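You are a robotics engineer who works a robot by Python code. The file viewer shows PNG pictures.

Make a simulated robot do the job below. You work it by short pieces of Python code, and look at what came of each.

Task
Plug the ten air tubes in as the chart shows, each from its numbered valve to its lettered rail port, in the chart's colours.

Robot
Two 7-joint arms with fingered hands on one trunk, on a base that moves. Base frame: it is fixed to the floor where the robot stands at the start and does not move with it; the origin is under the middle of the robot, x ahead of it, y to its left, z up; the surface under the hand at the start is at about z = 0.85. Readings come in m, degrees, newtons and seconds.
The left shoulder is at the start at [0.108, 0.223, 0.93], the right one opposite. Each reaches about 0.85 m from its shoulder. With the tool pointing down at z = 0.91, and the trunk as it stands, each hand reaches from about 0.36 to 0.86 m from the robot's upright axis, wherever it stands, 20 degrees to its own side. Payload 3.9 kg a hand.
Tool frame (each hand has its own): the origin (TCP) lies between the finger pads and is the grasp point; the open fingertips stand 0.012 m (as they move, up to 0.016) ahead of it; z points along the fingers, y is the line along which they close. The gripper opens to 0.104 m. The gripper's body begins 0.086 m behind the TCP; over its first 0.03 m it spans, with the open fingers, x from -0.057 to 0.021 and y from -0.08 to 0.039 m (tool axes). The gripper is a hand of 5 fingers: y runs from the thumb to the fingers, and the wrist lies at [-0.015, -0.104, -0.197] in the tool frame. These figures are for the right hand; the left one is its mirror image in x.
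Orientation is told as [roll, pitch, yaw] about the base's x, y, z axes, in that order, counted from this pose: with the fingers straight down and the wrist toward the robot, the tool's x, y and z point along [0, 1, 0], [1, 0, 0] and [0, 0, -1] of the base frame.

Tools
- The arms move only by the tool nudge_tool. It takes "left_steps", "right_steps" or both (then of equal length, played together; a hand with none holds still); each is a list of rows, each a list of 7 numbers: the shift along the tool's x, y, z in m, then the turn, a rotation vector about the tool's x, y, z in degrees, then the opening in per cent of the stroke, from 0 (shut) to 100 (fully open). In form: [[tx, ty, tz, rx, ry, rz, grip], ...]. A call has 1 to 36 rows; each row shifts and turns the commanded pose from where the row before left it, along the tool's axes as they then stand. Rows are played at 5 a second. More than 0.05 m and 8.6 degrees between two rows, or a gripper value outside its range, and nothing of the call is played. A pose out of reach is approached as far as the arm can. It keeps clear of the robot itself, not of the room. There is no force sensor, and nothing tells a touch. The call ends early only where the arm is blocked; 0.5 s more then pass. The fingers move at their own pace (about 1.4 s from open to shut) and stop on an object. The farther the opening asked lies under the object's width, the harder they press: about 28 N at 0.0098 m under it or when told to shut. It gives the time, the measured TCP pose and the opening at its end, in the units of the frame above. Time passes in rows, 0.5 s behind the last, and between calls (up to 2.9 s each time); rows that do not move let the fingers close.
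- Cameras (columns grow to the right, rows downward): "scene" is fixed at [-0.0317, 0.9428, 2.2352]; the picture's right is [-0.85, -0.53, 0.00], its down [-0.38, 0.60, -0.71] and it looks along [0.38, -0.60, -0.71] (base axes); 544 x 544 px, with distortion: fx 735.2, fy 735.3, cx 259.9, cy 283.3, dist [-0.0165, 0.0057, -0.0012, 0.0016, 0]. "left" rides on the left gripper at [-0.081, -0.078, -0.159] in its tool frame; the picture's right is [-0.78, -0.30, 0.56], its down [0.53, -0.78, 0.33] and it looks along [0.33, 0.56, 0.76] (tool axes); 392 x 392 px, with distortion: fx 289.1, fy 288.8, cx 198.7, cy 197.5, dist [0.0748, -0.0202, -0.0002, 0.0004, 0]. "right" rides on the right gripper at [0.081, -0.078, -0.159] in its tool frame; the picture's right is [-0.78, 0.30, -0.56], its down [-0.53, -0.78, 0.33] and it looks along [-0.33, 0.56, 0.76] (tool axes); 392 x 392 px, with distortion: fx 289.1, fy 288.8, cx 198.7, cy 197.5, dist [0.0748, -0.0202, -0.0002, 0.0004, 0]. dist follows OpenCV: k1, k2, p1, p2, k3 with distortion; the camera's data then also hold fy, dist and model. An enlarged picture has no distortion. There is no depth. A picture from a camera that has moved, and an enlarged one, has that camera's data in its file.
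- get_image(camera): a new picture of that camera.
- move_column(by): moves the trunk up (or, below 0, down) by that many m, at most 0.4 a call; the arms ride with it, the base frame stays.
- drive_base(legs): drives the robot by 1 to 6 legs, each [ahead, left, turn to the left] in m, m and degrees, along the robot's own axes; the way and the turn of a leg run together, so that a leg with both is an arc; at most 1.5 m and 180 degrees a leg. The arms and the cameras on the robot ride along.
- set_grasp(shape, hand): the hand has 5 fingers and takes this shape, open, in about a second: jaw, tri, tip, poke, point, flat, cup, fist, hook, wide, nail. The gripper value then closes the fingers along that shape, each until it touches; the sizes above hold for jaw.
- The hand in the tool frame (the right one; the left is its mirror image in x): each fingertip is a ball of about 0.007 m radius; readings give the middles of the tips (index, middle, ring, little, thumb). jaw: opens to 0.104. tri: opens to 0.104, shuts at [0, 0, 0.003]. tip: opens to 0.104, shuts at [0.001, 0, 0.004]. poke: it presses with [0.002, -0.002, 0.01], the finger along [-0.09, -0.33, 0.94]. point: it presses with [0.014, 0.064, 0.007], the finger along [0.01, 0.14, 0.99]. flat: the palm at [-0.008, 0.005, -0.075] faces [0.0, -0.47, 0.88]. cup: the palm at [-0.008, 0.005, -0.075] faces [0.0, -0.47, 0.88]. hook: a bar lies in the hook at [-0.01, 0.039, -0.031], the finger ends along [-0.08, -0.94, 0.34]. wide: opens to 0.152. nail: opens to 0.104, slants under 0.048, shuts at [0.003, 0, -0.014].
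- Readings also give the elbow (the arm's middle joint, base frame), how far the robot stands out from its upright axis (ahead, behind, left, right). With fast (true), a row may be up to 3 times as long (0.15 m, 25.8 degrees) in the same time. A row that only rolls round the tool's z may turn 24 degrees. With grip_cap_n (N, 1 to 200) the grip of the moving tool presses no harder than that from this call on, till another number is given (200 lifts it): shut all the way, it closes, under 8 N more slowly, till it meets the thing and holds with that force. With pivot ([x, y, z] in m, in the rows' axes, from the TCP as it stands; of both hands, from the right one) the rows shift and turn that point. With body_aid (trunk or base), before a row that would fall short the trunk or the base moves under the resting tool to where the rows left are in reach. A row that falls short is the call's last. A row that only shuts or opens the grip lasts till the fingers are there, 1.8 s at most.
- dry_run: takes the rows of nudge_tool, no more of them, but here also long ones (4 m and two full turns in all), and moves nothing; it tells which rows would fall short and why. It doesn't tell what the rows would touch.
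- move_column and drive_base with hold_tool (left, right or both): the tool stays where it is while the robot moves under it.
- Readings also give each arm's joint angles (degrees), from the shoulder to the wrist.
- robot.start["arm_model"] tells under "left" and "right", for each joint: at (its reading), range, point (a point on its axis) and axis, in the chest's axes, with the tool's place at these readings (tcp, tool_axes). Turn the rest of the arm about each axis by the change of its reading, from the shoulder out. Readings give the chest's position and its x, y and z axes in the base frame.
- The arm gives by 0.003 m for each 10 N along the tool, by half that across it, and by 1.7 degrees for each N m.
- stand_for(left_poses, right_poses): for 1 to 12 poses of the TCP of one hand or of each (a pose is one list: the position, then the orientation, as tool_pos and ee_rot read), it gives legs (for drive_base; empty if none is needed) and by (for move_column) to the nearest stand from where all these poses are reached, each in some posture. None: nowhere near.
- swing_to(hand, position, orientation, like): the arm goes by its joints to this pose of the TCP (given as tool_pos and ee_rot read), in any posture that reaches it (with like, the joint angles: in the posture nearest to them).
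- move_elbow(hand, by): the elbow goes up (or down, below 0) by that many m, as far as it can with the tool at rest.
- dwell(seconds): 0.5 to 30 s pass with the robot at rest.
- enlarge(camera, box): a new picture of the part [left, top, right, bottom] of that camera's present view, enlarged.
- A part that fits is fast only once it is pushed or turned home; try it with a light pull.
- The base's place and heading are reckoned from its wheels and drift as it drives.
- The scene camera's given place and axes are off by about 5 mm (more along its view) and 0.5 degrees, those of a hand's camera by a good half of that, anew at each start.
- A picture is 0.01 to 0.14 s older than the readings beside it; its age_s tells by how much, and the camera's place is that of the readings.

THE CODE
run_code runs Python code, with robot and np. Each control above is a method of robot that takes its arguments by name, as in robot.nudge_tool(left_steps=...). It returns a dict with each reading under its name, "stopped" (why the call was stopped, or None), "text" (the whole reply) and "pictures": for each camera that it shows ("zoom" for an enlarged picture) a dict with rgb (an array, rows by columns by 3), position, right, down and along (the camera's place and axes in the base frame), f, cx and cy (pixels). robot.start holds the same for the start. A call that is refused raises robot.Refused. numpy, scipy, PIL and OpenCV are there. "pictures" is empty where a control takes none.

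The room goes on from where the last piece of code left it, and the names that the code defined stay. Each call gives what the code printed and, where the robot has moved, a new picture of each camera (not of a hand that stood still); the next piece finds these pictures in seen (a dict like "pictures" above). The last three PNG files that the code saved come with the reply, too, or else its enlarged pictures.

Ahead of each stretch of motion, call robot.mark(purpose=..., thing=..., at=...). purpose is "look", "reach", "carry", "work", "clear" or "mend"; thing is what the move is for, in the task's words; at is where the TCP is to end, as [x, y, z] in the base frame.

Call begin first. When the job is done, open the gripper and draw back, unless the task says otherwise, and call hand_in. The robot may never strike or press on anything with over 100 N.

Request:
begin()

```text
The code runs in /workdir/runs/start0.
t: 0.0
left_tool_pos: [0.5114, 0.2399, 1.1045]
left_ee_rot: [0.0, 0.1, 0.0]
left_opening: 0.1036
left_shape: jaw
left_fingertips: [[-0.0067, 0.0574, 0.0028], [0.011, 0.0586, 0.0036], [0.0277, 0.059, 0.0], [0.0424, 0.0568, -0.0192], [0.0001, -0.0589, 0.002]]
left_joint angles: [143.4, 43.0, -61.9, 89.1, 86.4, -115.3, 44.7]
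left_elbow: [0.3169, 0.4343, 1.0741]
right_tool_pos: [0.4851, -0.147, 1.1824]
right_ee_rot: [0.0, 0.2, -0.1]
right_opening: 0.1032
right_shape: jaw
right_fingertips: [[0.0061, 0.0579, 0.0025], [-0.0116, 0.0589, 0.0039], [-0.0282, 0.0589, 0.0006], [-0.043, 0.0571, -0.0193], [0.0001, -0.0585, 0.0017]]
right_joint angles: [159.1, 26.8, -71.9, 73.1, 93.9, -115.3, 48.9]
right_elbow: [0.3018, -0.3542, 1.1596]
trunk travel left (down, up): [-0.075, 0.316]
robot x, y, heading: [0.0024, -0.0011, -0.1]
stands out: [0.586, 0.452, 0.513, 0.43]
chest position: [0.0733, 0.0007, 0.9415]
chest axes: [[0.9375, -0.0002, -0.3481], [0.0, 1.0, -0.0005], [0.3481, 0.0005, 0.9375]]
at 0 s; pictures: scene, right, left
```

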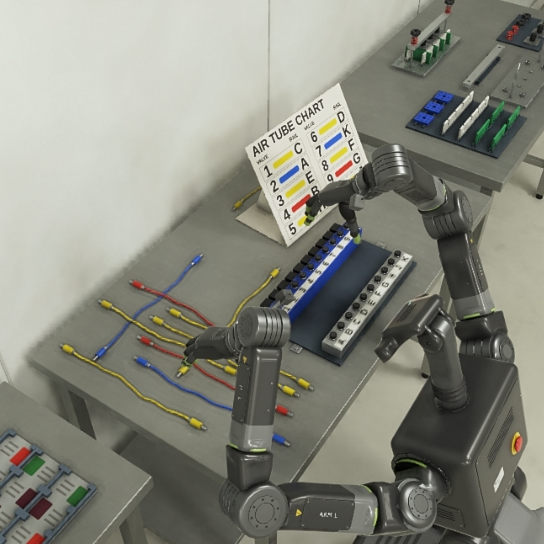

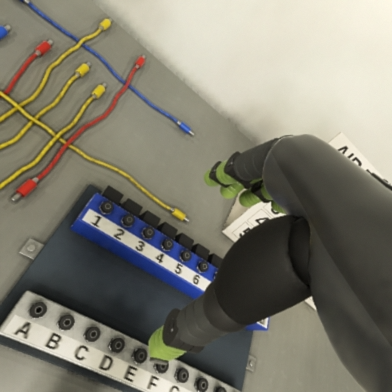

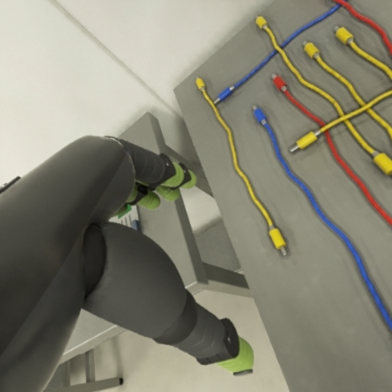

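```python
import pprint
print({k:(v if k not in('pictures','text') else '...') for k,v in robot.start.items()})
from PIL import Image
def save(p,name,scale=1):
    im=Image.fromarray(np.asarray(p['rgb']).astype(np.uint8))
    if scale!=1: im=im.resize((im.width*scale,im.height*scale),Image.LANCZOS)
    im.save(name)
Z={}
for n,box in dict(chart=[235,75,385,255],block=[255,210,425,380],tubes=[50,240,330,470]).items():
    r=robot.enlarge(camera='scene',box=box)
    p=r['pictures']['zoom']; Z[n]=p
    print(n,p['rgb'].shape,{k:v for k,v in p.items() if k!='rgb'})
    save(p,n+'.png')
```

```text
{'stopped': None, 'text': '...', 't': 0.0, 'left_tool_pos': [0.5114, 0.2399, 1.1045], 'left_ee_rot': [0.0, 0.1, 0.0], 'left_opening': 0.1036, 'left_shape': 'jaw', 'left_fingertips': [[-0.0067, 0.0574, 0.0028], [0.011, 0.0586, 0.0036], [0.0277, 0.059, 0.0], [0.0424, 0.0568, -0.0192], [0.0001, -0.0589, 0.002]], 'left_joint angles': [143.4, 43.0, -61.9, 89.1, 86.4, -115.3, 44.7], 'left_elbow': [0.3169, 0.4343, 1.0741], 'right_tool_pos': [0.4851, -0.147, 1.1824], 'right_ee_rot': [0.0, 0.2, -0.1], 'right_opening': 0.1032, 'right_shape': 'jaw', 'right_fingertips': [[0.0061, 0.0579, 0.0025], [-0.0116, 0.0589, 0.0039], [-0.0282, 0.0589, 0.0006], [-0.043, 0.0571, -0.0193], [0.0001, -0.0585, 0.0017]], 'right_joint angles': [159.1, 26.8, -71.9, 73.1, 93.9, -115.3, 48.9], 'right_elbow': [0.3018, -0.3542, 1.1596], 'trunk travel left (down, up)': [-0.075, 0.316], 'robot x, y, heading': [0.0024, -0.0011, -0.1], 'stands out': [0.586, 0.452, 0.513, 0.43], 'chest position': [0.0733, 0.0007, 0.9415], 'chest axes': [[0.9375, -0.0002, -0.3481], [0.0, 1.0, -0.0005], [0.3481, 0.0005, 0.9375]], 'pictures': '...', 'arm_model': {'left': {'at': [143.41, 42.96, -61.93, 89.13, 86.44, -115.34, 44.66], 'range':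 [[-66.0, 170.0], [-23.0, 147.0], [-147.0, 147.0], [2.0, 144.0], [-164.0, 164.0], [-115.0, 115.0], [-172.0, 172.0]], 'point': [[0.0371, 0.1531, 0.0], [0.0371, 0.2226, 0.0], [0.0798, 0.2896, 0.0579], [0.179, 0.4329, 0.2083], [0.1863, 0.3852, 0.2945], [0.1832, 0.2545, 0.4533], [0.2296, 0.2545, 0.4237]], 'axis': [[0.0002, -1.0, -0.0005], [-0.8046, -0.0004, 0.5938], [-0.4344, -0.6813, -0.5891], [0.9004, -0.3441, -0.266], [0.0148, 0.6356, -0.7719], [-0.378, -0.7112, -0.5928], [-0.843, -0.0004, 0.538]], 'slides': [False, False, False, False, False, False, False], 'tcp': [0.35, 0.2396, 0.305], 'tool_axes': [[-0.0002, 1.0, 0.0004], [0.9369, 0.0001, 0.3495], [0.3495, 0.0004, -0.9369]]}, 'right': {'at': [159.05, 26.82, -71.9, 73.1, 93.87, -115.32, 48.9], 'range': [[-66.0, 170.0], [-23.0, 147.0], [-147.0, 147.0], [2.0, 144.0], [-164.0, 164.0], [-115.0, 115.0], [-172.0, 172.0]], 'point': [[0.0372, -0.154, -0.0001], [0.0372, -0.2235, -0.0002], [0.0683, -0.2679, 0.0818], [0.1382, -0.3545, 0.2833], [0.1411, -0.3022, 0.3672], [0.1328, -0.1624, 0.5177], [0.1792, -0.1623, 0.4881]], 'axis': [[0.0002, -1.0, -0.0005], [0.9349, 0.0003, -0.3548], [0.3167, -0.4515, 0.8342], [-0.9384, -0.2775, 0.2061], [-0.0404, 0.6801, 0.732], [0.4059, -0.6583, 0.634], [0.8426, 0.0008, -0.5386]], 'slides': [False, False, False, False, False, False, False], 'tcp': [0.2995, -0.1472, 0.3693], 'tool_axes': [[0.0, 1.0, 0.0015], [0.9372, -0.0005, 0.3488], [0.3488, 0.0014, -0.9372]]}}}
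chart (544, 544, 3) {'position': array([-0.0317,  0.9428,  2.2352]), 'right': array([-0.8474, -0.531 ,  0.    ]), 'down': array([-0.3757,  0.5995, -0.7067]), 'along': array([ 0.3752, -0.5989, -0.7075]), 'f': 2221.4, 'cx': 120.8, 'cy': 629.4, 'age_s': 0.026}
block (544, 544, 3) {'position': array([-0.0317,  0.9428,  2.2352]), 'right': array([-0.8474, -0.531 ,  0.    ]), 'down': array([-0.3757,  0.5995, -0.7067]), 'along': array([ 0.3752, -0.5989, -0.7075]), 'f': 2351.1, 'cx': 15.7, 'cy': 234.2, 'age_s': 0.026}
tubes (544, 544, 3) {'position': array([-0.0317,  0.9428,  2.2352]), 'right': array([-0.8474, -0.531 ,  0.    ]), 'down': array([-0.3757,  0.5995, -0.7067]), 'along': array([ 0.3752, -0.5989, -0.7075]), 'f': 1423.2, 'cx': 408.1, 'cy': 132.3, 'age_s': 0.026}
at 0 s; pictures: chart.png, block.png, tubes.png
```

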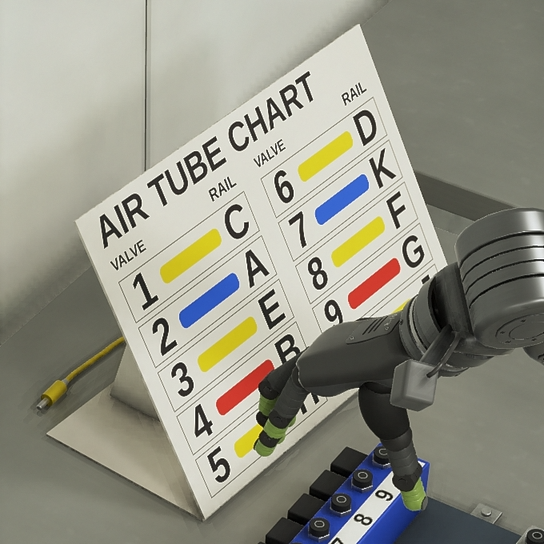

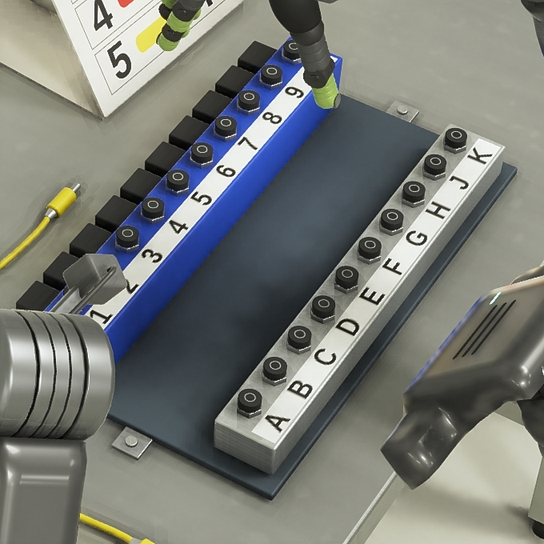

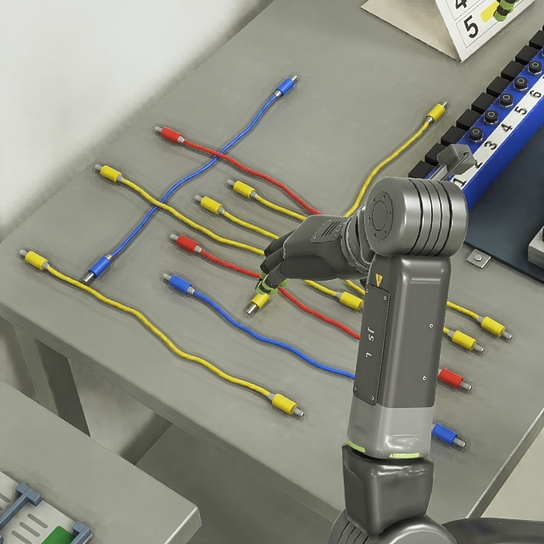

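```python
for n,cam,box in [('a','scene',[220,170,310,260]),('b','right',[60,170,250,360]),('c','right',[0,0,230,230])]:
    r=robot.enlarge(camera=cam,box=box)
    p=r['pictures']['zoom']; Z[n]=p
    print(n,p['rgb'].shape,{k:v for k,v in p.items() if k!='rgb'})
    save(p,n+'.png')
for c,p in robot.start['pictures'].items(): print(c,{k:v for k,v in p.items() if k!='rgb'})
```

```text
a (544, 544, 3) {'position': array([-0.0317,  0.9428,  2.2352]), 'right': array([-0.8474, -0.531 ,  0.    ]), 'down': array([-0.3757,  0.5995, -0.7067]), 'along': array([ 0.3752, -0.5989, -0.7075]), 'f': 4442.7, 'cx': 241.1, 'cy': 684.6, 'age_s': 0.026}
b (392, 392, 3) {'position': array([ 0.4079, -0.0642,  1.3424]), 'right': array([ 0.2962, -0.7768,  0.5558]), 'down': array([-0.7777, -0.5339, -0.3318]), 'along': array([ 0.5544, -0.334 , -0.7623]), 'f': 603.8, 'cx': 285.1, 'cy': 58.3, 'age_s': 0.045}
c (392, 392, 3) {'position': array([ 0.4079, -0.0642,  1.3424]), 'right': array([ 0.2962, -0.7768,  0.5558]), 'down': array([-0.7777, -0.5339, -0.3318]), 'along': array([ 0.5544, -0.334 , -0.7623]), 'f': 505.0, 'cx': 337.3, 'cy': 335.1, 'age_s': 0.045}
scene {'position': array([-0.0317,  0.9428,  2.2352]), 'right': array([-0.8474, -0.531 ,  0.    ]), 'down': array([-0.3757,  0.5995, -0.7067]), 'along': array([ 0.3752, -0.5989, -0.7075]), 'f': 735.2, 'cx': 259.9, 'cy': 283.3, 'fy': 735.3, 'dist': array([-0.0165,  0.0057, -0.0012,  0.0016,  0.    ]), 'model': 'radial', 'age_s': 0.026}
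right {'position': array([ 0.4079, -0.0642,  1.3424]), 'right': array([ 0.2962, -0.7768,  0.5558]), 'down': array([-0.7777, -0.5339, -0.3318]), 'along': array([ 0.5544, -0.334 , -0.7623]), 'f': 289.1, 'cx': 198.7, 'cy': 197.5, 'fy': 288.8, 'dist': array([ 0.0748, -0.0202, -0.0002,  0.0004,  0.    ]), 'model': 'radial', 'age_s': 0.045}
left {'position': array([0.4324, 0.1605, 1.2626]), 'right': array([-0.2967, -0.7765, -0.5558]), 'down': array([-0.7769,  0.5348, -0.3324]), 'along': array([ 0.5553,  0.3332, -0.762 ]), 'f': 289.1, 'cx': 198.7, 'cy': 197.5, 'fy': 288.8, 'dist': array([ 0.0748, -0.0202, -0.0002,  0.0004,  0.    ]), 'model': 'radial', 'age_s': 0.038}
at 0 s; pictures: a.png, b.png, c.png
```

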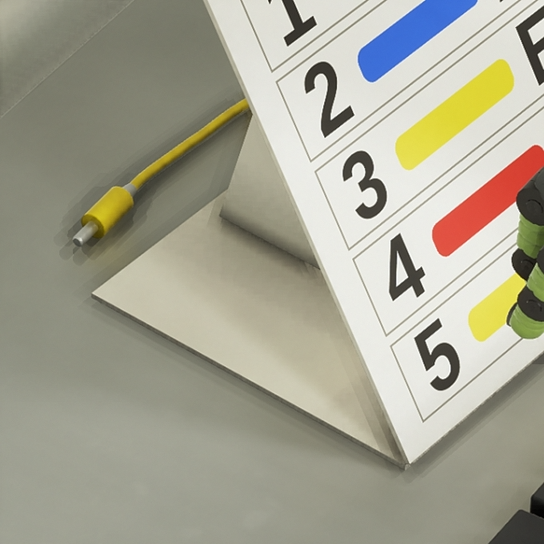

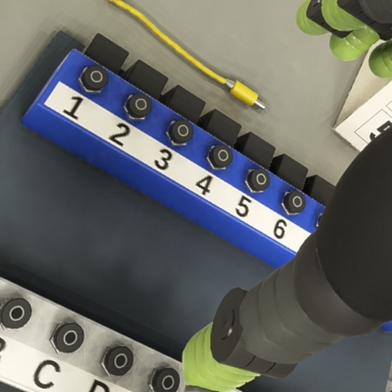

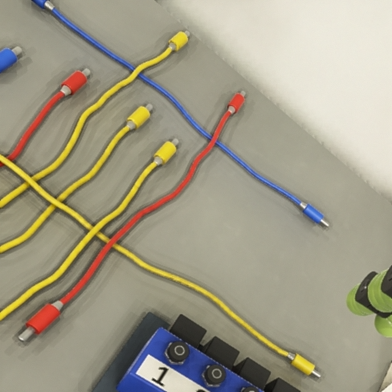

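```python
import cv2, pickle, os
from scipy.spatial.transform import Rotation as Rot
from scipy.optimize import least_squares
np.set_printoptions(precision=4,suppress=True,linewidth=160)
R0=np.array([[0,1,0],[1,0,0],[0,0,-1.]]).T
def rpy2R(rpy): return Rot.from_euler('xyz',rpy,degrees=True).as_matrix()@R0
def R2rpy(R): return Rot.from_matrix(R@R0.T).as_euler('xyz',degrees=True)
def camR(p): return np.array([p['right'],p['down'],p['along']]).T
def ray(p,uv):
    u,v=uv
    if 'dist' in p:
        K=np.array([[p['f'],0,p['cx']],[0,p['fy'],p['cy']],[0,0,1]])
        x,y=cv2.undistortPoints(np.array([[[u,v]]],float),K,np.array(p['dist'],float))[0,0]
    else: x,y=(u-p['cx'])/p['f'],(v-p['cy'])/p['f']
    d=camR(p)@np.array([x,y,1.]); return np.array(p['position'],float),d/np.linalg.norm(d)
def proj(p,X):
    X=np.atleast_2d(X); c=(X-p['position'])@camR(p)
    if 'dist' in p:
        K=np.array([[p['f'],0,p['cx']],[0,p['fy'],p['cy']],[0,0,1]])
        return cv2.projectPoints(c.astype(float),np.zeros(3),np.zeros(3),K,np.array(p['dist'],float))[0][:,0].squeeze()
    return (c[:,:2]/c[:,2:]*p['f']+[p['cx'],p['cy']]).squeeze()
def onz(p,uv,z):
    o,d=ray(p,uv); return o+d*(z-o[2])/d[2]
def tri(*obs):
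    A=np.zeros((3,3));b=np.zeros(3);rs=[ray(p,uv) for p,uv in obs]
    for o,d in rs:
        M=np.eye(3)-np.outer(d,d);A+=M;b+=M@o
    X=np.linalg.solve(A,b)
    return X,[round(float(np.linalg.norm(np.cross(X-o,d))),4) for o,d in rs]
def zoom(cam,box,name=None):
    p=robot.enlarge(camera=cam,box=[int(b) for b in box])['pictures']['zoom']
    if name: Z[name]=p
    return p
for n,a,b in [(3,(127,234),(179,130)),(4,(153,207),(220,155)),(5,(177,179),(258,179)),(6,(201,151),(295,201))]:
    print(n,tri((Z['block'],a),(Z['b'],b)))
for n,a,b in [('B',(274,366),(16,314)),('C',(299,335),(67,338)),('D',(323,305),(118,361))]:
    print(n,tri((Z['block'],a),(Z['b'],b)))
print('plug',tri((Z['block'],(62,201)),(Z['b'],(244,94))))
print('blue',tri((Z['tubes'],(285,86)),(Z['c'],(313,213))))
print('red',tri((Z['tubes'],(171,135)),(Z['c'],(237,101))))
print('yel',tri((Z['tubes'],(110,174)),(Z['c'],(179,41))))
save(zoom('right',[150,185,210,245],'d'),'d.png',2)
save(zoom('right',[20,290,110,380],'e'),'e.png',2)
save(zoom('left',[250,115,330,195],'f'),'f.png',2)
```

```text
3 (array([ 0.5703, -0.1703,  0.9751]), [0.0046, 0.0046])
4 (array([ 0.5671, -0.2029,  0.9792]), [0.0054, 0.0054])
5 (array([ 0.563 , -0.2327,  0.9864]), [0.0052, 0.0052])
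6 (array([ 0.5576, -0.2593,  0.9977]), [0.0054, 0.0054])
B (array([ 0.4331, -0.1446,  0.9285]), [0.0089, 0.0089])
C (array([ 0.4312, -0.1791,  0.9311]), [0.0097, 0.0097])
D (array([ 0.4304, -0.2165,  0.9298]), [0.0102, 0.0102])
plug (array([ 0.658 , -0.2253,  0.918 ]), [0.0024, 0.0024])
blue (array([ 0.8626, -0.1693,  0.9028]), [0.0023, 0.0023])
red (array([ 0.9449, -0.0219,  0.892 ]), [0.0005, 0.0005])
yel (array([0.9721, 0.0715, 0.8846]), [0.0007, 0.0007])
at 0 s; pictures: d.png, e.png, f.png
```

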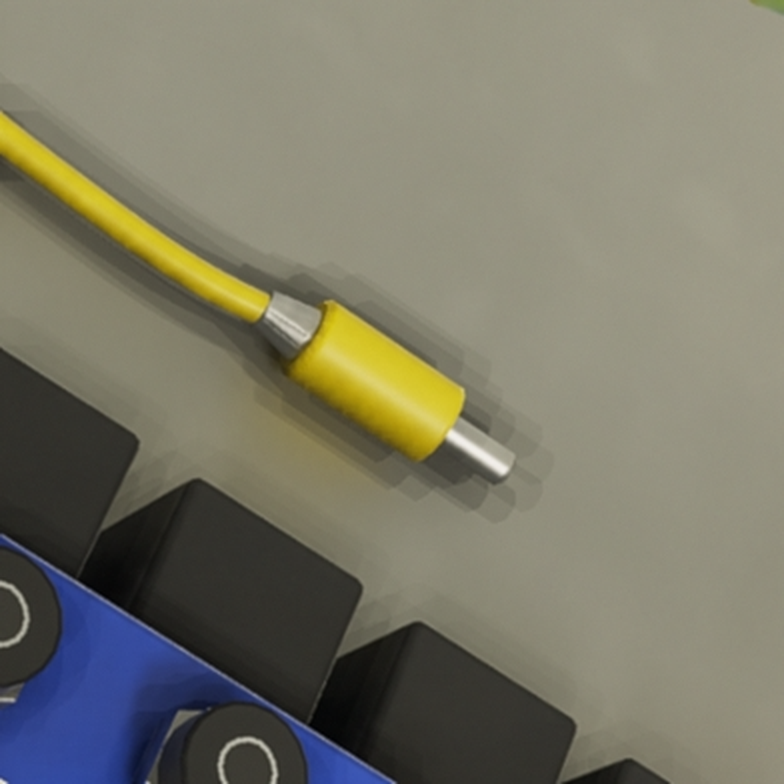

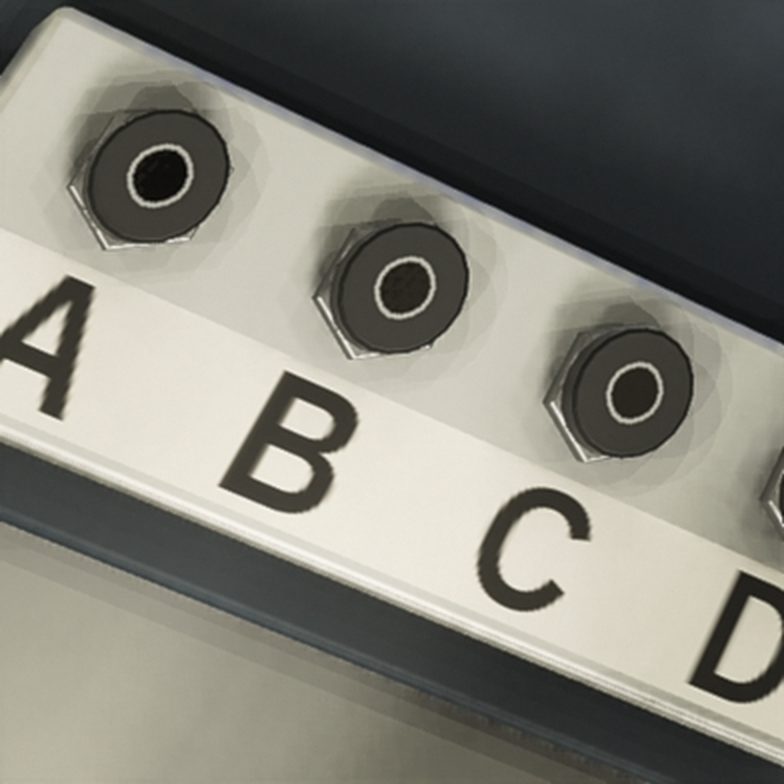

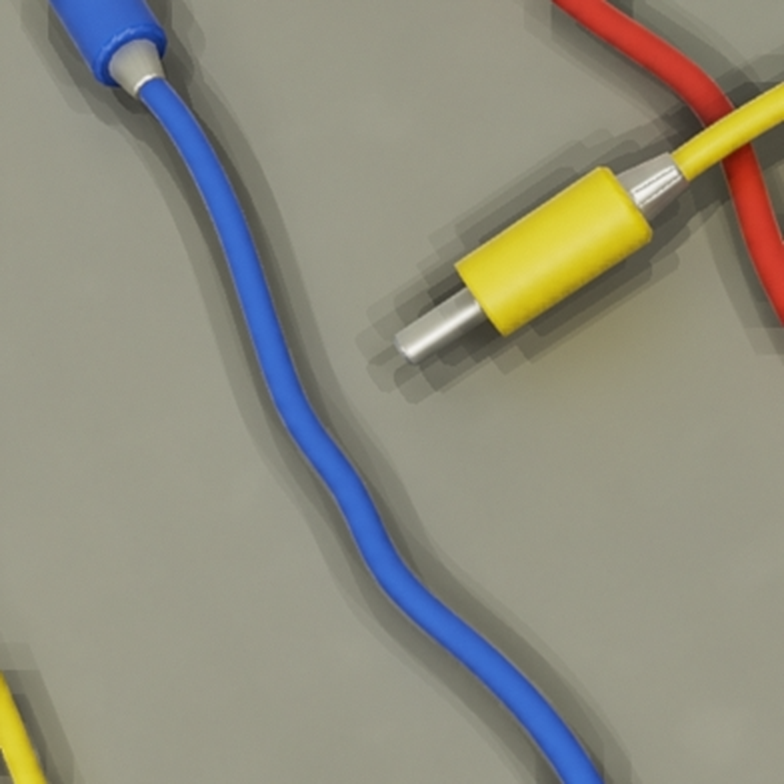

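```python
S0=robot.start['pictures']
for n,s,l,r in [('yelA',(110,174),(263,23),(179,41)),('red',(186,243),(281,85),(77,81)),('yelB',(210,205),(284,50),(140,117)),('yelC',(242,189),(345,37),(167,151))]:
    print(n,tri((S0['left'],l),(Z['c'],r)),tri((Z['tubes'],s),(S0['left'],l)),onz(Z['tubes'],s,.858),onz(S0['left'],l,.858),onz(Z['c'],r,.858))
for n,uv in dict(y1a=(35,260),y1b=(285,404),b1a=(100,267),b1b=(285,86),r1a=(171,135),y2a=(110,174),y2b=(350,300),y3a=(210,205),y3b=(464,341),y4a=(242,189),y4b=(493,327),r2a=(186,243),r2b=(452,379),b2a=(180,284),b2b=(445,435),y5a=(260,300),y5b=(437,112)).items():
    print(n,onz(Z['tubes'],uv,.858))
print('y6',onz(Z['a'],(108,210),.858),'chart foot',onz(Z['a'],(93,294),.852),onz(Z['a'],(408,466),.852))
for n,uv in dict(A=(249,399),B=(274,366),J=(434,163),K=(455,136)).items(): print(n,onz(Z['block'],uv,.90))
for n,uv in dict(v3=(127,234),v4=(153,207),v9=(271,72)).items(): print(n,onz(Z['block'],uv,.92))
for n,uv in dict(c1=(30,356),c2=(272,498),c3=(440,275),c4=(232,172)).items(): print(n,onz(S0['scene'],uv,.85))
save(zoom('left',[180,0,392,212],'g'),'g.png',2)
save(zoom('left',[200,170,392,362],'h'),'h.png',2)
save(zoom('right',[0,240,280,392],'i'),'i.png',2)
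```

```text
yelA (array([0.9843, 0.0746, 0.8683]), [0.0044, 0.0044]) (array([0.9735, 0.0719, 0.8766]), [0.0059, 0.0059]) [0.9927 0.0537 0.858 ] [0.9911 0.0724 0.858 ] [1.0039 0.0795 0.858 ]
red (array([0.8305, 0.1156, 0.863 ]), [0.0063, 0.0063]) (array([0.8111, 0.1145, 0.8817]), [0.006, 0.006]) [0.8321 0.0949 0.858 ] [0.8266 0.1148 0.858 ] [0.8435 0.1198 0.858 ]
yelB (array([0.907 , 0.0668, 0.8248]), [0.0152, 0.0152]) (array([0.7806, 0.0956, 0.9578]), [0.002, 0.002]) [0.8461 0.0272 0.858 ] [0.8912 0.0762 0.858 ] [0.8566 0.0517 0.858 ]
yelC (array([0.8238, 0.005 , 0.8665]), [0.0059, 0.0059]) (array([0.8048, 0.008 , 0.8854]), [0.0065, 0.0065]) [ 0.8278 -0.0177  0.858 ] [0.8239 0.0026 0.858 ] [0.8393 0.0075 0.858 ]
y1a [0.9752 0.2177 0.858 ]
y1b [0.5843 0.2259 0.858 ]
b1a [0.8986 0.183  0.858 ]
b1b [ 0.8952 -0.209   0.858 ]
r1a [ 0.9702 -0.0467  0.858 ]
y2a [0.9927 0.0537 0.858 ]
y2b [0.6049 0.0605 0.858 ]
y3a [0.8461 0.0272 0.858 ]
y3b [0.4553 0.0398 0.858 ]
y4a [ 0.8278 -0.0177  0.858 ]
y4b [0.4363 0.0034 0.858 ]
r2a [0.8321 0.0949 0.858 ]
r2b [0.4394 0.0943 0.858 ]
b2a [0.7969 0.1513 0.858 ]
b2b [0.4071 0.1639 0.858 ]
y5a [0.6982 0.119  0.858 ]
y5b [ 0.6858 -0.278   0.858 ]
y6 [ 0.9287 -0.4671  0.858 ] chart foot [ 0.9038 -0.4158  0.852 ] [ 0.7123 -0.3903  0.852 ]
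A [ 0.4353 -0.1323  0.9   ]
B [ 0.4348 -0.1717  0.9   ]
J [ 0.4272 -0.4419  0.9   ]
K [ 0.4263 -0.4814  0.9   ]
v3 [ 0.5913 -0.2174  0.92  ]
v4 [ 0.589  -0.2549  0.92  ]
v9 [ 0.5854 -0.4506  0.92  ]
c1 [1.0438 0.2789 0.85  ]
c2 [0.3491 0.2882 0.85  ]
c3 [ 0.3086 -0.5139  0.85  ]
c4 [ 1.0392 -0.6014  0.85  ]
at 0 s; pictures: g.png, h.png, i.png
```

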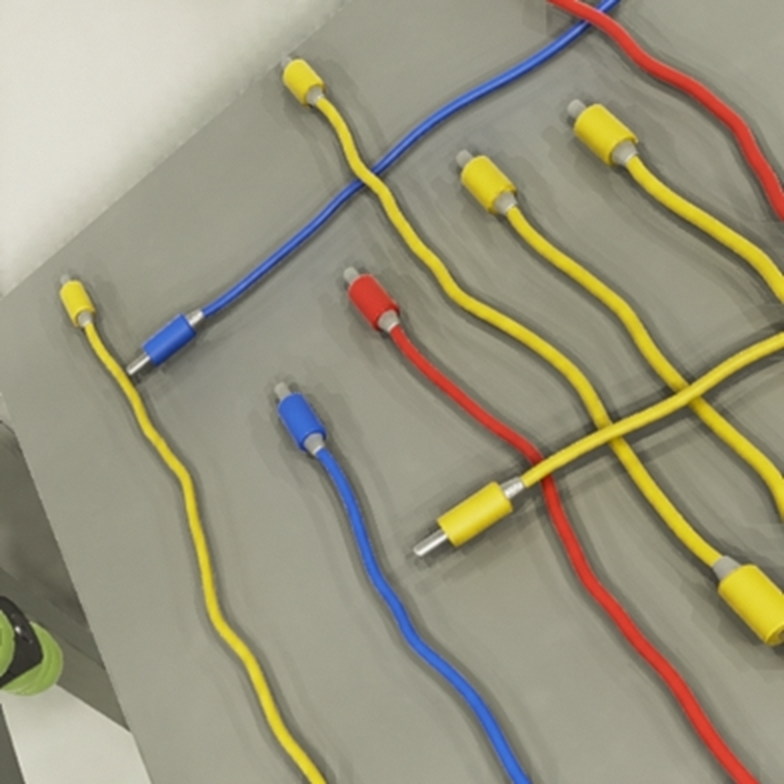

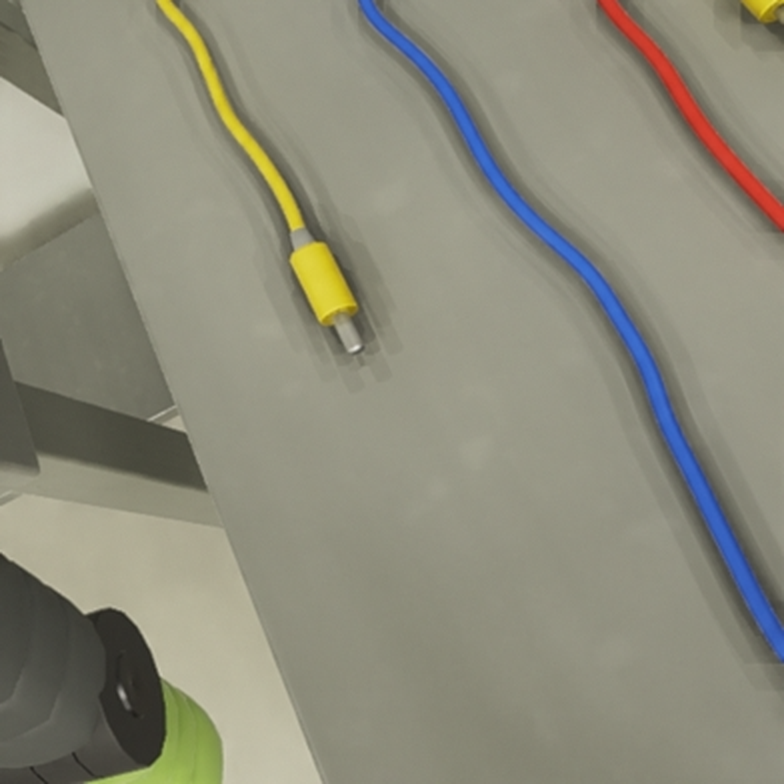

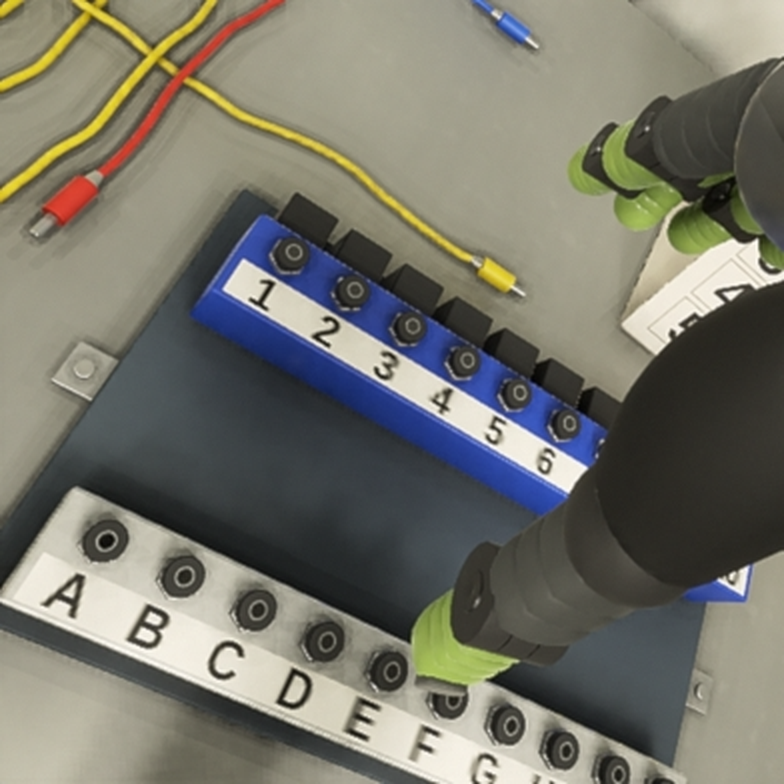

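```python
AM=robot.start['arm_model']
def rotm(ax,a):
    x,y,z=ax;c,s=np.cos(a),np.sin(a);C=1-c
    return np.array([[c+x*x*C,x*y*C-z*s,x*z*C+y*s],[y*x*C+z*s,c+y*y*C,y*z*C-x*s],[z*x*C-y*s,z*y*C+x*s,c+z*z*C]])
class Arm:
    def __init__(s,h):
        m=AM[h];s.at=np.array(m['at']);s.rng=np.array(m['range']);s.pt=np.array(m['point']);s.ax=np.array(m['axis']);s.ax/=np.linalg.norm(s.ax,axis=1)[:,None]
        s.tcp=np.array(m['tcp']);s.R=Rot.from_matrix(np.array(m['tool_axes']).T).as_matrix()
    def fk(s,q,chest):
        t,R=chest[0].copy(),chest[1].copy();P=[];A=[]
        for i in range(7):
            P.append(R@s.pt[i]+t);A.append(R@s.ax[i])
            M=rotm(s.ax[i],np.radians(q[i]-s.at[i]));t=t+R@(s.pt[i]-M@s.pt[i]);R=R@M
        return R@s.tcp+t,R@s.R,np.array(P),np.array(A)
    def ik(s,p,R,chest,q0,it=60,margin=3):
        q=np.array(q0,float)
        for k in range(it):
            x,M,P,A=s.fk(q,chest)
            e=np.r_[p-x,0.25*Rot.from_matrix(R@M.T).as_rotvec()]
            if np.linalg.norm(e)<3e-4: break
            J=np.r_[np.cross(A,x-P).T,0.25*A.T]
            for _ in range(3):
                dq=np.degrees(J.T@np.linalg.solve(J@J.T+1e-4*np.eye(6),e))
                bad=((q<=s.rng[:,0]+margin+1e-6)&(dq<0))|((q>=s.rng[:,1]-margin-1e-6)&(dq>0))
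                if not bad.any(): break
                J[:,bad]=0
            m=np.abs(dq).max()
            if m>15:dq*=15/m
            q=np.clip(q+dq,s.rng[:,0]+margin,s.rng[:,1]-margin)
        return q,np.linalg.norm(e)
ARM={h:Arm(h) for h in('left','right')}
def chest_of(r): return np.array(r['chest position']),Rot.from_matrix(np.array(r['chest axes']).T).as_matrix()
C0=chest_of(robot.start)
for h in ARM:
    x,M,P,A=ARM[h].fk(ARM[h].at,C0);print(h,x,R2rpy(M));print(P);print(np.linalg.norm(np.diff(P,axis=0),axis=1),(P-x)@M)
# chart geometry and table
for n,uv in dict(t1=(390,128),t2=(497,190),t3=(345,85),t4=(470,235),t5=(443,280),t6=(150,478),t7=(0,380)).items(): print(n,onz(S0['scene'],uv,.85))
save(zoom('scene',[330,60,544,330],'j'),'j.png',2)
save(zoom('scene',[330,270,544,544],'k'),'k.png',2)
save(zoom('right',[200,100,392,330],'l'),'l.png',2)
```

```text
left [0.5076 0.2404 1.1055] [-0.0056 -0.0872  0.0039]
[[0.1081 0.1538 0.9285]
 [0.1081 0.2233 0.9285]
 [0.1683 0.2903 0.9679]
 [0.3136 0.4337 1.0742]
 [0.3505 0.386  1.1525]
 [0.4028 0.2554 1.3026]
 [0.436  0.2554 1.2587]]
[0.0695 0.0983 0.2302 0.0988 0.2057 0.055 ] [[-0.0865 -0.3998  0.1764]
 [-0.017  -0.3998  0.1764]
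 [ 0.05   -0.3395  0.1371]
 [ 0.1933 -0.194   0.0309]
 [ 0.1456 -0.157  -0.0473]
 [ 0.015  -0.1044 -0.1972]
 [ 0.015  -0.0713 -0.1533]]
right [ 0.4826 -0.1464  1.1835] [ 0.0507 -0.0436 -0.0297]
[[ 0.1081 -0.1533  0.9285]
 [ 0.1081 -0.2228  0.9285]
 [ 0.1658 -0.2672  0.9945]
 [ 0.3015 -0.3537  1.1592]
 [ 0.3334 -0.3013  1.2368]
 [ 0.378  -0.1615  1.3807]
 [ 0.4112 -0.1614  1.3368]]
[0.0695 0.0983 0.2302 0.0989 0.2056 0.055 ] [[-0.0073 -0.3747  0.2547]
 [-0.0768 -0.3747  0.2547]
 [-0.1211 -0.3169  0.1886]
 [-0.2074 -0.1811  0.024 ]
 [-0.155  -0.1491 -0.0535]
 [-0.015  -0.1045 -0.1972]
 [-0.0149 -0.0713 -0.1533]]
t1 [ 0.7242 -1.0903  0.85  ]
t2 [ 0.3036 -0.9542  0.85  ]
t3 [ 0.9826 -1.2599  0.85  ]
t4 [ 0.2988 -0.7123  0.85  ]
t5 [ 0.2945 -0.5002  0.85  ]
t6 [0.5912 0.3857 0.85  ]
t7 [1.0517 0.3701 0.85  ]
at 0 s; pictures: j.png, k.png, l.png
```

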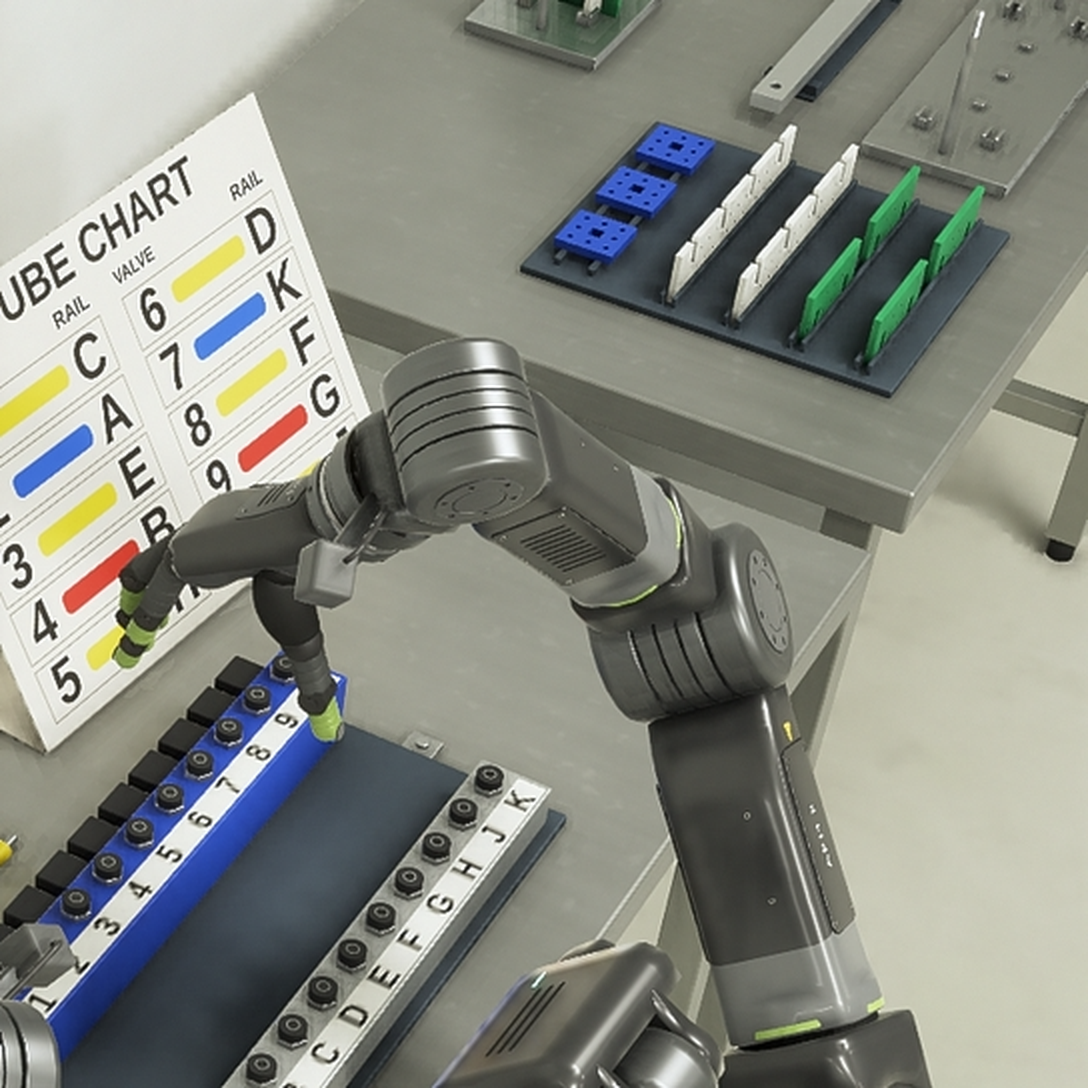

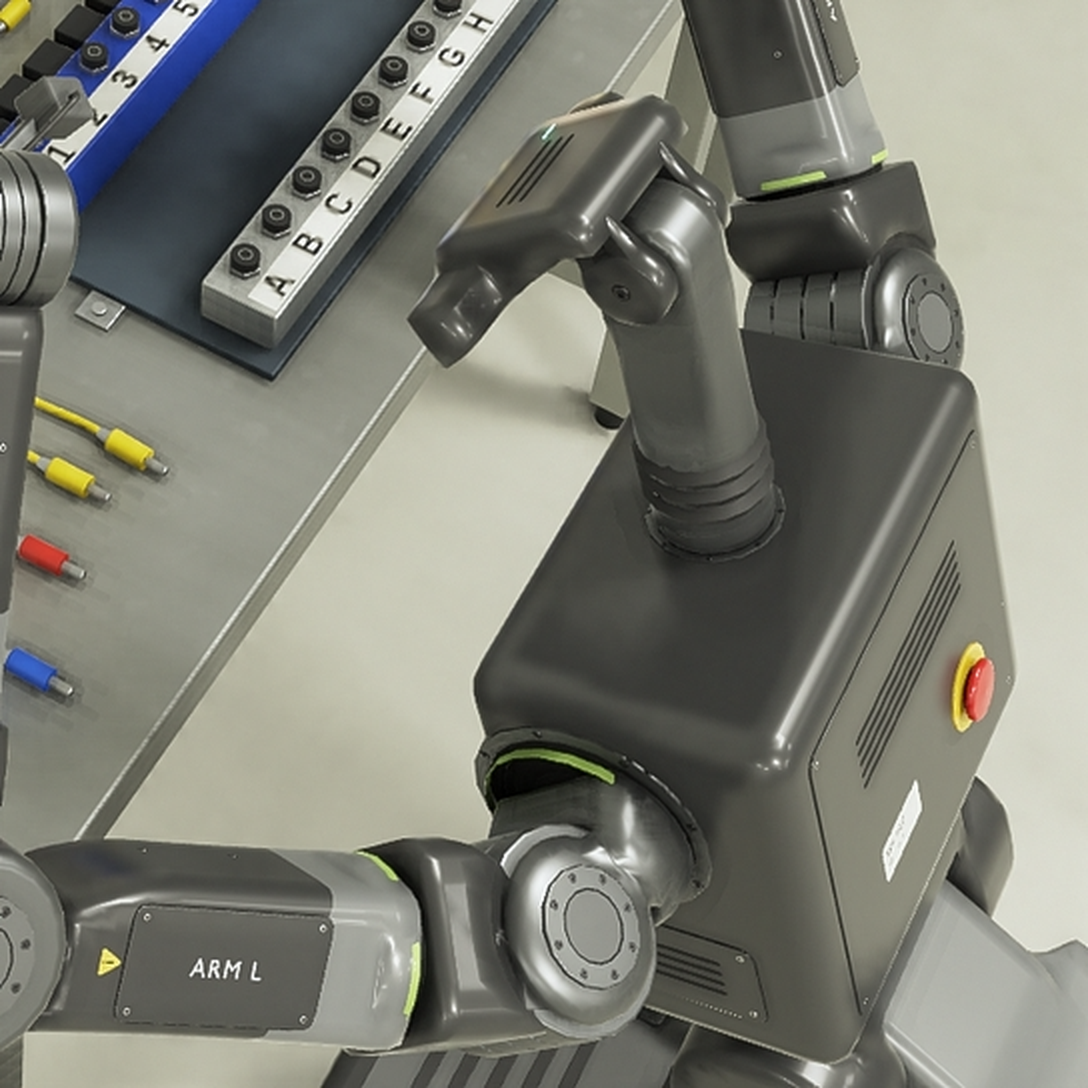

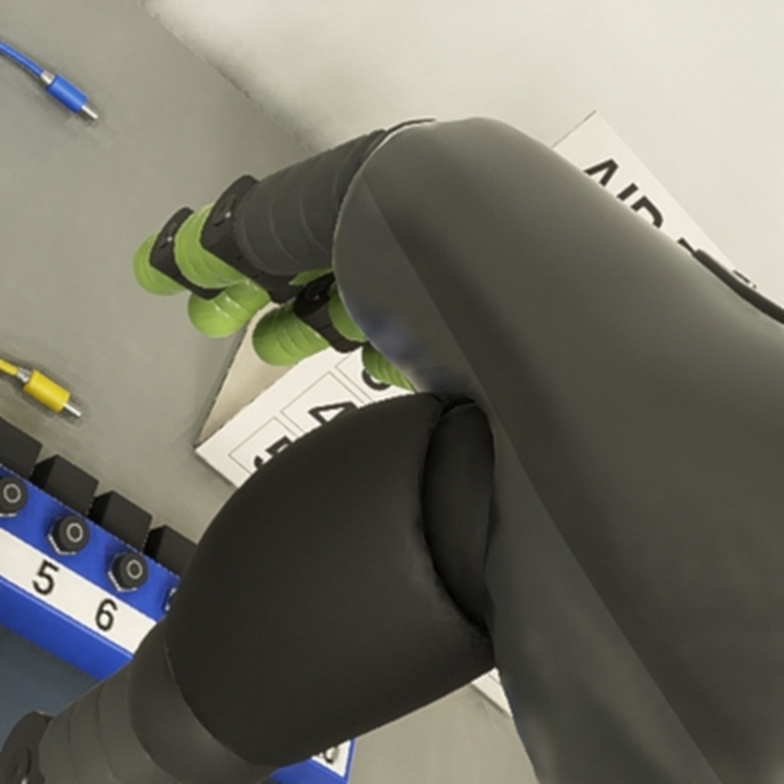

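```python
DOWN=np.array([0,0,-1.])
def hz(deg): return np.array([np.cos(np.radians(deg)),np.sin(np.radians(deg)),0.])
def Rplug(a,n,th,hand='right'):
    s,c=np.sin(np.radians(th)),np.cos(np.radians(th))
    x=s*a-c*n; z=c*a+s*n
    if hand=='left': x=-x
    return np.array([x,np.cross(z,x),z]).T
rng=np.random.default_rng(0)
def sols(h,p,R,chest,n=12):
    A=ARM[h];out=[]
    for k in range(n):
        q0=A.at if k==0 else rng.uniform(A.rng[:,0]*.8,A.rng[:,1]*.8)
        q,e=A.ik(np.array(p),R,chest,q0,it=50)
        if e<1e-3:
            m=np.minimum(q-A.rng[:,0],A.rng[:,1]-q).min();out.append((m,q,A.fk(q,chest)[2][3]))
    return sorted(out,key=lambda t:-t[0])
import time;t0=time.time()
ch=(C0[0]+[0,0,.25],C0[1])
th=68
tests=[('pick',(.44,.02,.86),hz(180),DOWN),('pick',(.41,.18,.86),hz(180),DOWN),('pick',(.585,.24,.86),hz(180),DOWN),('trail',(.72,-.2,.86),hz(60),DOWN),('trail',(.75,.1,.86),hz(60),DOWN),('trail',(.6,.1,.86),hz(90),DOWN)]
for y in(-.47,-.3,-.12):
    for psi in(-90,-60,-30,0,30):
        tests.append((f'valve{psi}',(.59,y,.94),DOWN,hz(psi)))
    for psi in(-45,0,30,60):
        tests.append((f'rail{psi}',(.43,y,.92),DOWN,hz(psi)))
for nme,p,a,n in tests:
    s=sols('right',p,Rplug(a,n,th),ch,8)
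    print(nme,p,len(s),*( (round(s[0][0]),s[0][1].round(),s[0][2].round(2)) if s else ()))
print(time.time()-t0)
```

```text
pick (0.44, 0.02, 0.86) 2 49 [ 84.  26. -80.  93. 102. -65. -26.] [ 0.38 -0.35  1.05]
pick (0.41, 0.18, 0.86) 4 25 [ 87.   2. -86.  79.  97. -58. -15.] [ 0.41 -0.21  1.05]
pick (0.585, 0.24, 0.86) 0
trail (0.72, -0.2, 0.86) 4 53 [ 96.  40. -94.  83.  41. -53. 100.] [ 0.36 -0.42  1.11]
trail (0.75, 0.1, 0.86) 5 12 [ 92. -11. -83.  40.  32. -61. 100.] [ 0.41 -0.14  1.08]
trail (0.6, 0.1, 0.86) 5 36 [ 97.  13. -99.  90.  37. -57. 103.] [ 0.42 -0.27  1.1 ]
valve-90 (0.59, -0.47, 0.94) 5 27 [ 45.  42. -27. 106. -22. -88.  -3.] [ 0.23 -0.44  0.96]
valve-60 (0.59, -0.47, 0.94) 6 28 [  94.   78. -101.  116.   -9.  -59.   30.] [ 0.19 -0.54  1.15]
valve-30 (0.59, -0.47, 0.94) 7 36 [ -3.  81.   2. 108. -13.  -9.  14.] [ 0.11 -0.55  1.12]
valve0 (0.59, -0.47, 0.94) 6 58 [ 42.  86. -45.  86.  -1.  38.  -2.] [ 0.14 -0.55  1.15]
valve30 (0.59, -0.47, 0.94) 5 26 [ 64.  65. -44.  49. -32.  89.   4.] [ 0.22 -0.52  1.08]
rail-45 (0.43, -0.47, 0.92) 7 11 [ 110.  112. -132.  133.  -44.  -35.   41.] [-0.   -0.53  1.17]
rail0 (0.43, -0.47, 0.92) 6 39 [ 67. 107. -94. 105.  28.  46. -37.] [ 0.05 -0.54  1.23]
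rail30 (0.43, -0.47, 0.92) 4 36 [  1. 101. -33.  80.  13.  79. -32.] [ 0.14 -0.55  1.22]
rail60 (0.43, -0.47, 0.92) 3 3 [ 79.  76. -85.  53. -22. 112. -23.] [ 0.19 -0.54  1.13]
valve-90 (0.59, -0.3, 0.94) 6 12 [ 122.   23. -135.  104.   40. -103.   66.] [ 0.41 -0.34  1.23]
valve-60 (0.59, -0.3, 0.94) 4 22 [ 110.   49. -122.  122.    1.  -90.   42.] [ 0.34 -0.46  1.17]
valve-30 (0.59, -0.3, 0.94) 4 18 [  96.   72. -106.  126.  -18.  -46.   26.] [ 0.22 -0.53  1.14]
valve0 (0.59, -0.3, 0.94) 7 32 [ 75.  81. -81. 112.  17.   6. -20.] [ 0.17 -0.54  1.14]
valve30 (0.59, -0.3, 0.94) 7 56 [ 70.  73. -66.  88. -22.  53.   8.] [ 0.2  -0.53  1.11]
rail-45 (0.43, -0.3, 0.92) 0
rail0 (0.43, -0.3, 0.92) 6 11 [ 110.  106. -132.  133.   43.   12.  -63.] [ 0.03 -0.54  1.16]
rail30 (0.43, -0.3, 0.92) 5 30 [ 35.  98. -57. 114.   5.  46. -27.] [ 0.11 -0.55  1.21]
rail60 (0.43, -0.3, 0.92) 5 22 [ 21.  63.  -5.  93. -44.  93.  10.] [ 0.13 -0.51  1.03]
valve-90 (0.59, -0.12, 0.94) 5 5 [ 117.   -4. -128.   85.   55. -110.   65.] [ 0.43 -0.18  1.21]
valve-60 (0.59, -0.12, 0.94) 7 19 [ 36.  -4. -37. 110. -52. -79. -29.] [ 0.21 -0.19  0.87]
valve-30 (0.59, -0.12, 0.94) 3 20 [ 52.  33. -57. 124. -15. -69. -15.] [ 0.27 -0.39  0.94]
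valve0 (0.59, -0.12, 0.94) 5 22 [ 91.  57. -98. 122. -13. -28.  12.] [ 0.29 -0.49  1.11]
valve30 (0.59, -0.12, 0.94) 3 39 [  38.   25.   -7.  105.   85.  -70. -127.] [ 0.22 -0.36  0.9 ]
rail-45 (0.43, -0.12, 0.92) 1 5 [ 18.  17. -56. 139. -55. -82. -24.] [ 0.11 -0.3   0.86]
rail0 (0.43, -0.12, 0.92) 0
rail30 (0.43, -0.12, 0.92) 4 11 [ 111.   73. -133.  133.   54.   12.  -73.] [ 0.22 -0.53  1.17]
rail60 (0.43, -0.12, 0.92) 7 31 [ 40.  59. -36. 113. -51.  63.  23.] [ 0.18 -0.5   1.02]
1.7901842594146729
at 0 s; pictures: none, as the robot has not moved
```

```python
print('chart TL',tri((Z['chart'],(77,222)),(Z['l'],(595/2,113/2))),'BL',tri((Z['chart'],(203,519)),(Z['l'],(194/2,450/2))))
o,d=ray(Z['chart'],(77,222));print('TL on y=-0.40',o+d*(-0.40-o[1])/d[1])
o,d=ray(Z['chart'],(358,24));print('TR on x=.85',o+d*(0.85-o[0])/d[0])
def pose6(p,R): return [float(v) for v in np.r_[p,R2rpy(R)]]
P=[pose6((.44,.02,.86),Rplug(hz(180),DOWN,68)),pose6((.59,-.12,.94),Rplug(DOWN,hz(40),68)),pose6((.77,-.15,.86),Rplug(hz(70),DOWN,68)),pose6((.43,-.2,.92),Rplug(DOWN,hz(30),68))]
r=robot.stand_for(right_poses=P);print(r['text'])
r=robot.stand_for(right_poses=[pose6((.90,.2,.86),Rplug(hz(90),DOWN,68))]);print(r['text'])
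r=robot.stand_for(right_poses=[pose6((.93,-.45,.86),Rplug(hz(100),DOWN,110))]);print(r['text'])
save(zoom('scene',[330,400,544,544],'m'),'m.png',2)
```

```text
chart TL (array([ 0.8346, -0.3617,  1.1428]), [0.01, 0.01]) BL (array([ 0.6695, -0.3108,  0.9354]), [0.0003, 0.0003])
TL on y=-0.40 [ 0.8543 -0.4     1.1241]
TR on x=.85 [ 0.85   -0.9226  1.0624]
legs: [[0.0, 0.0, 15.0]]
by: 0.0
legs: [[0.225, 0.0, 0.0], [0.0, 0.0, 30.0]]
by: 0.1
legs: [[0.225, -0.075, 0.0], [0.0, 0.0, 15.0]]
by: 0.1
at 0 s; pictures: scene, m.png
```

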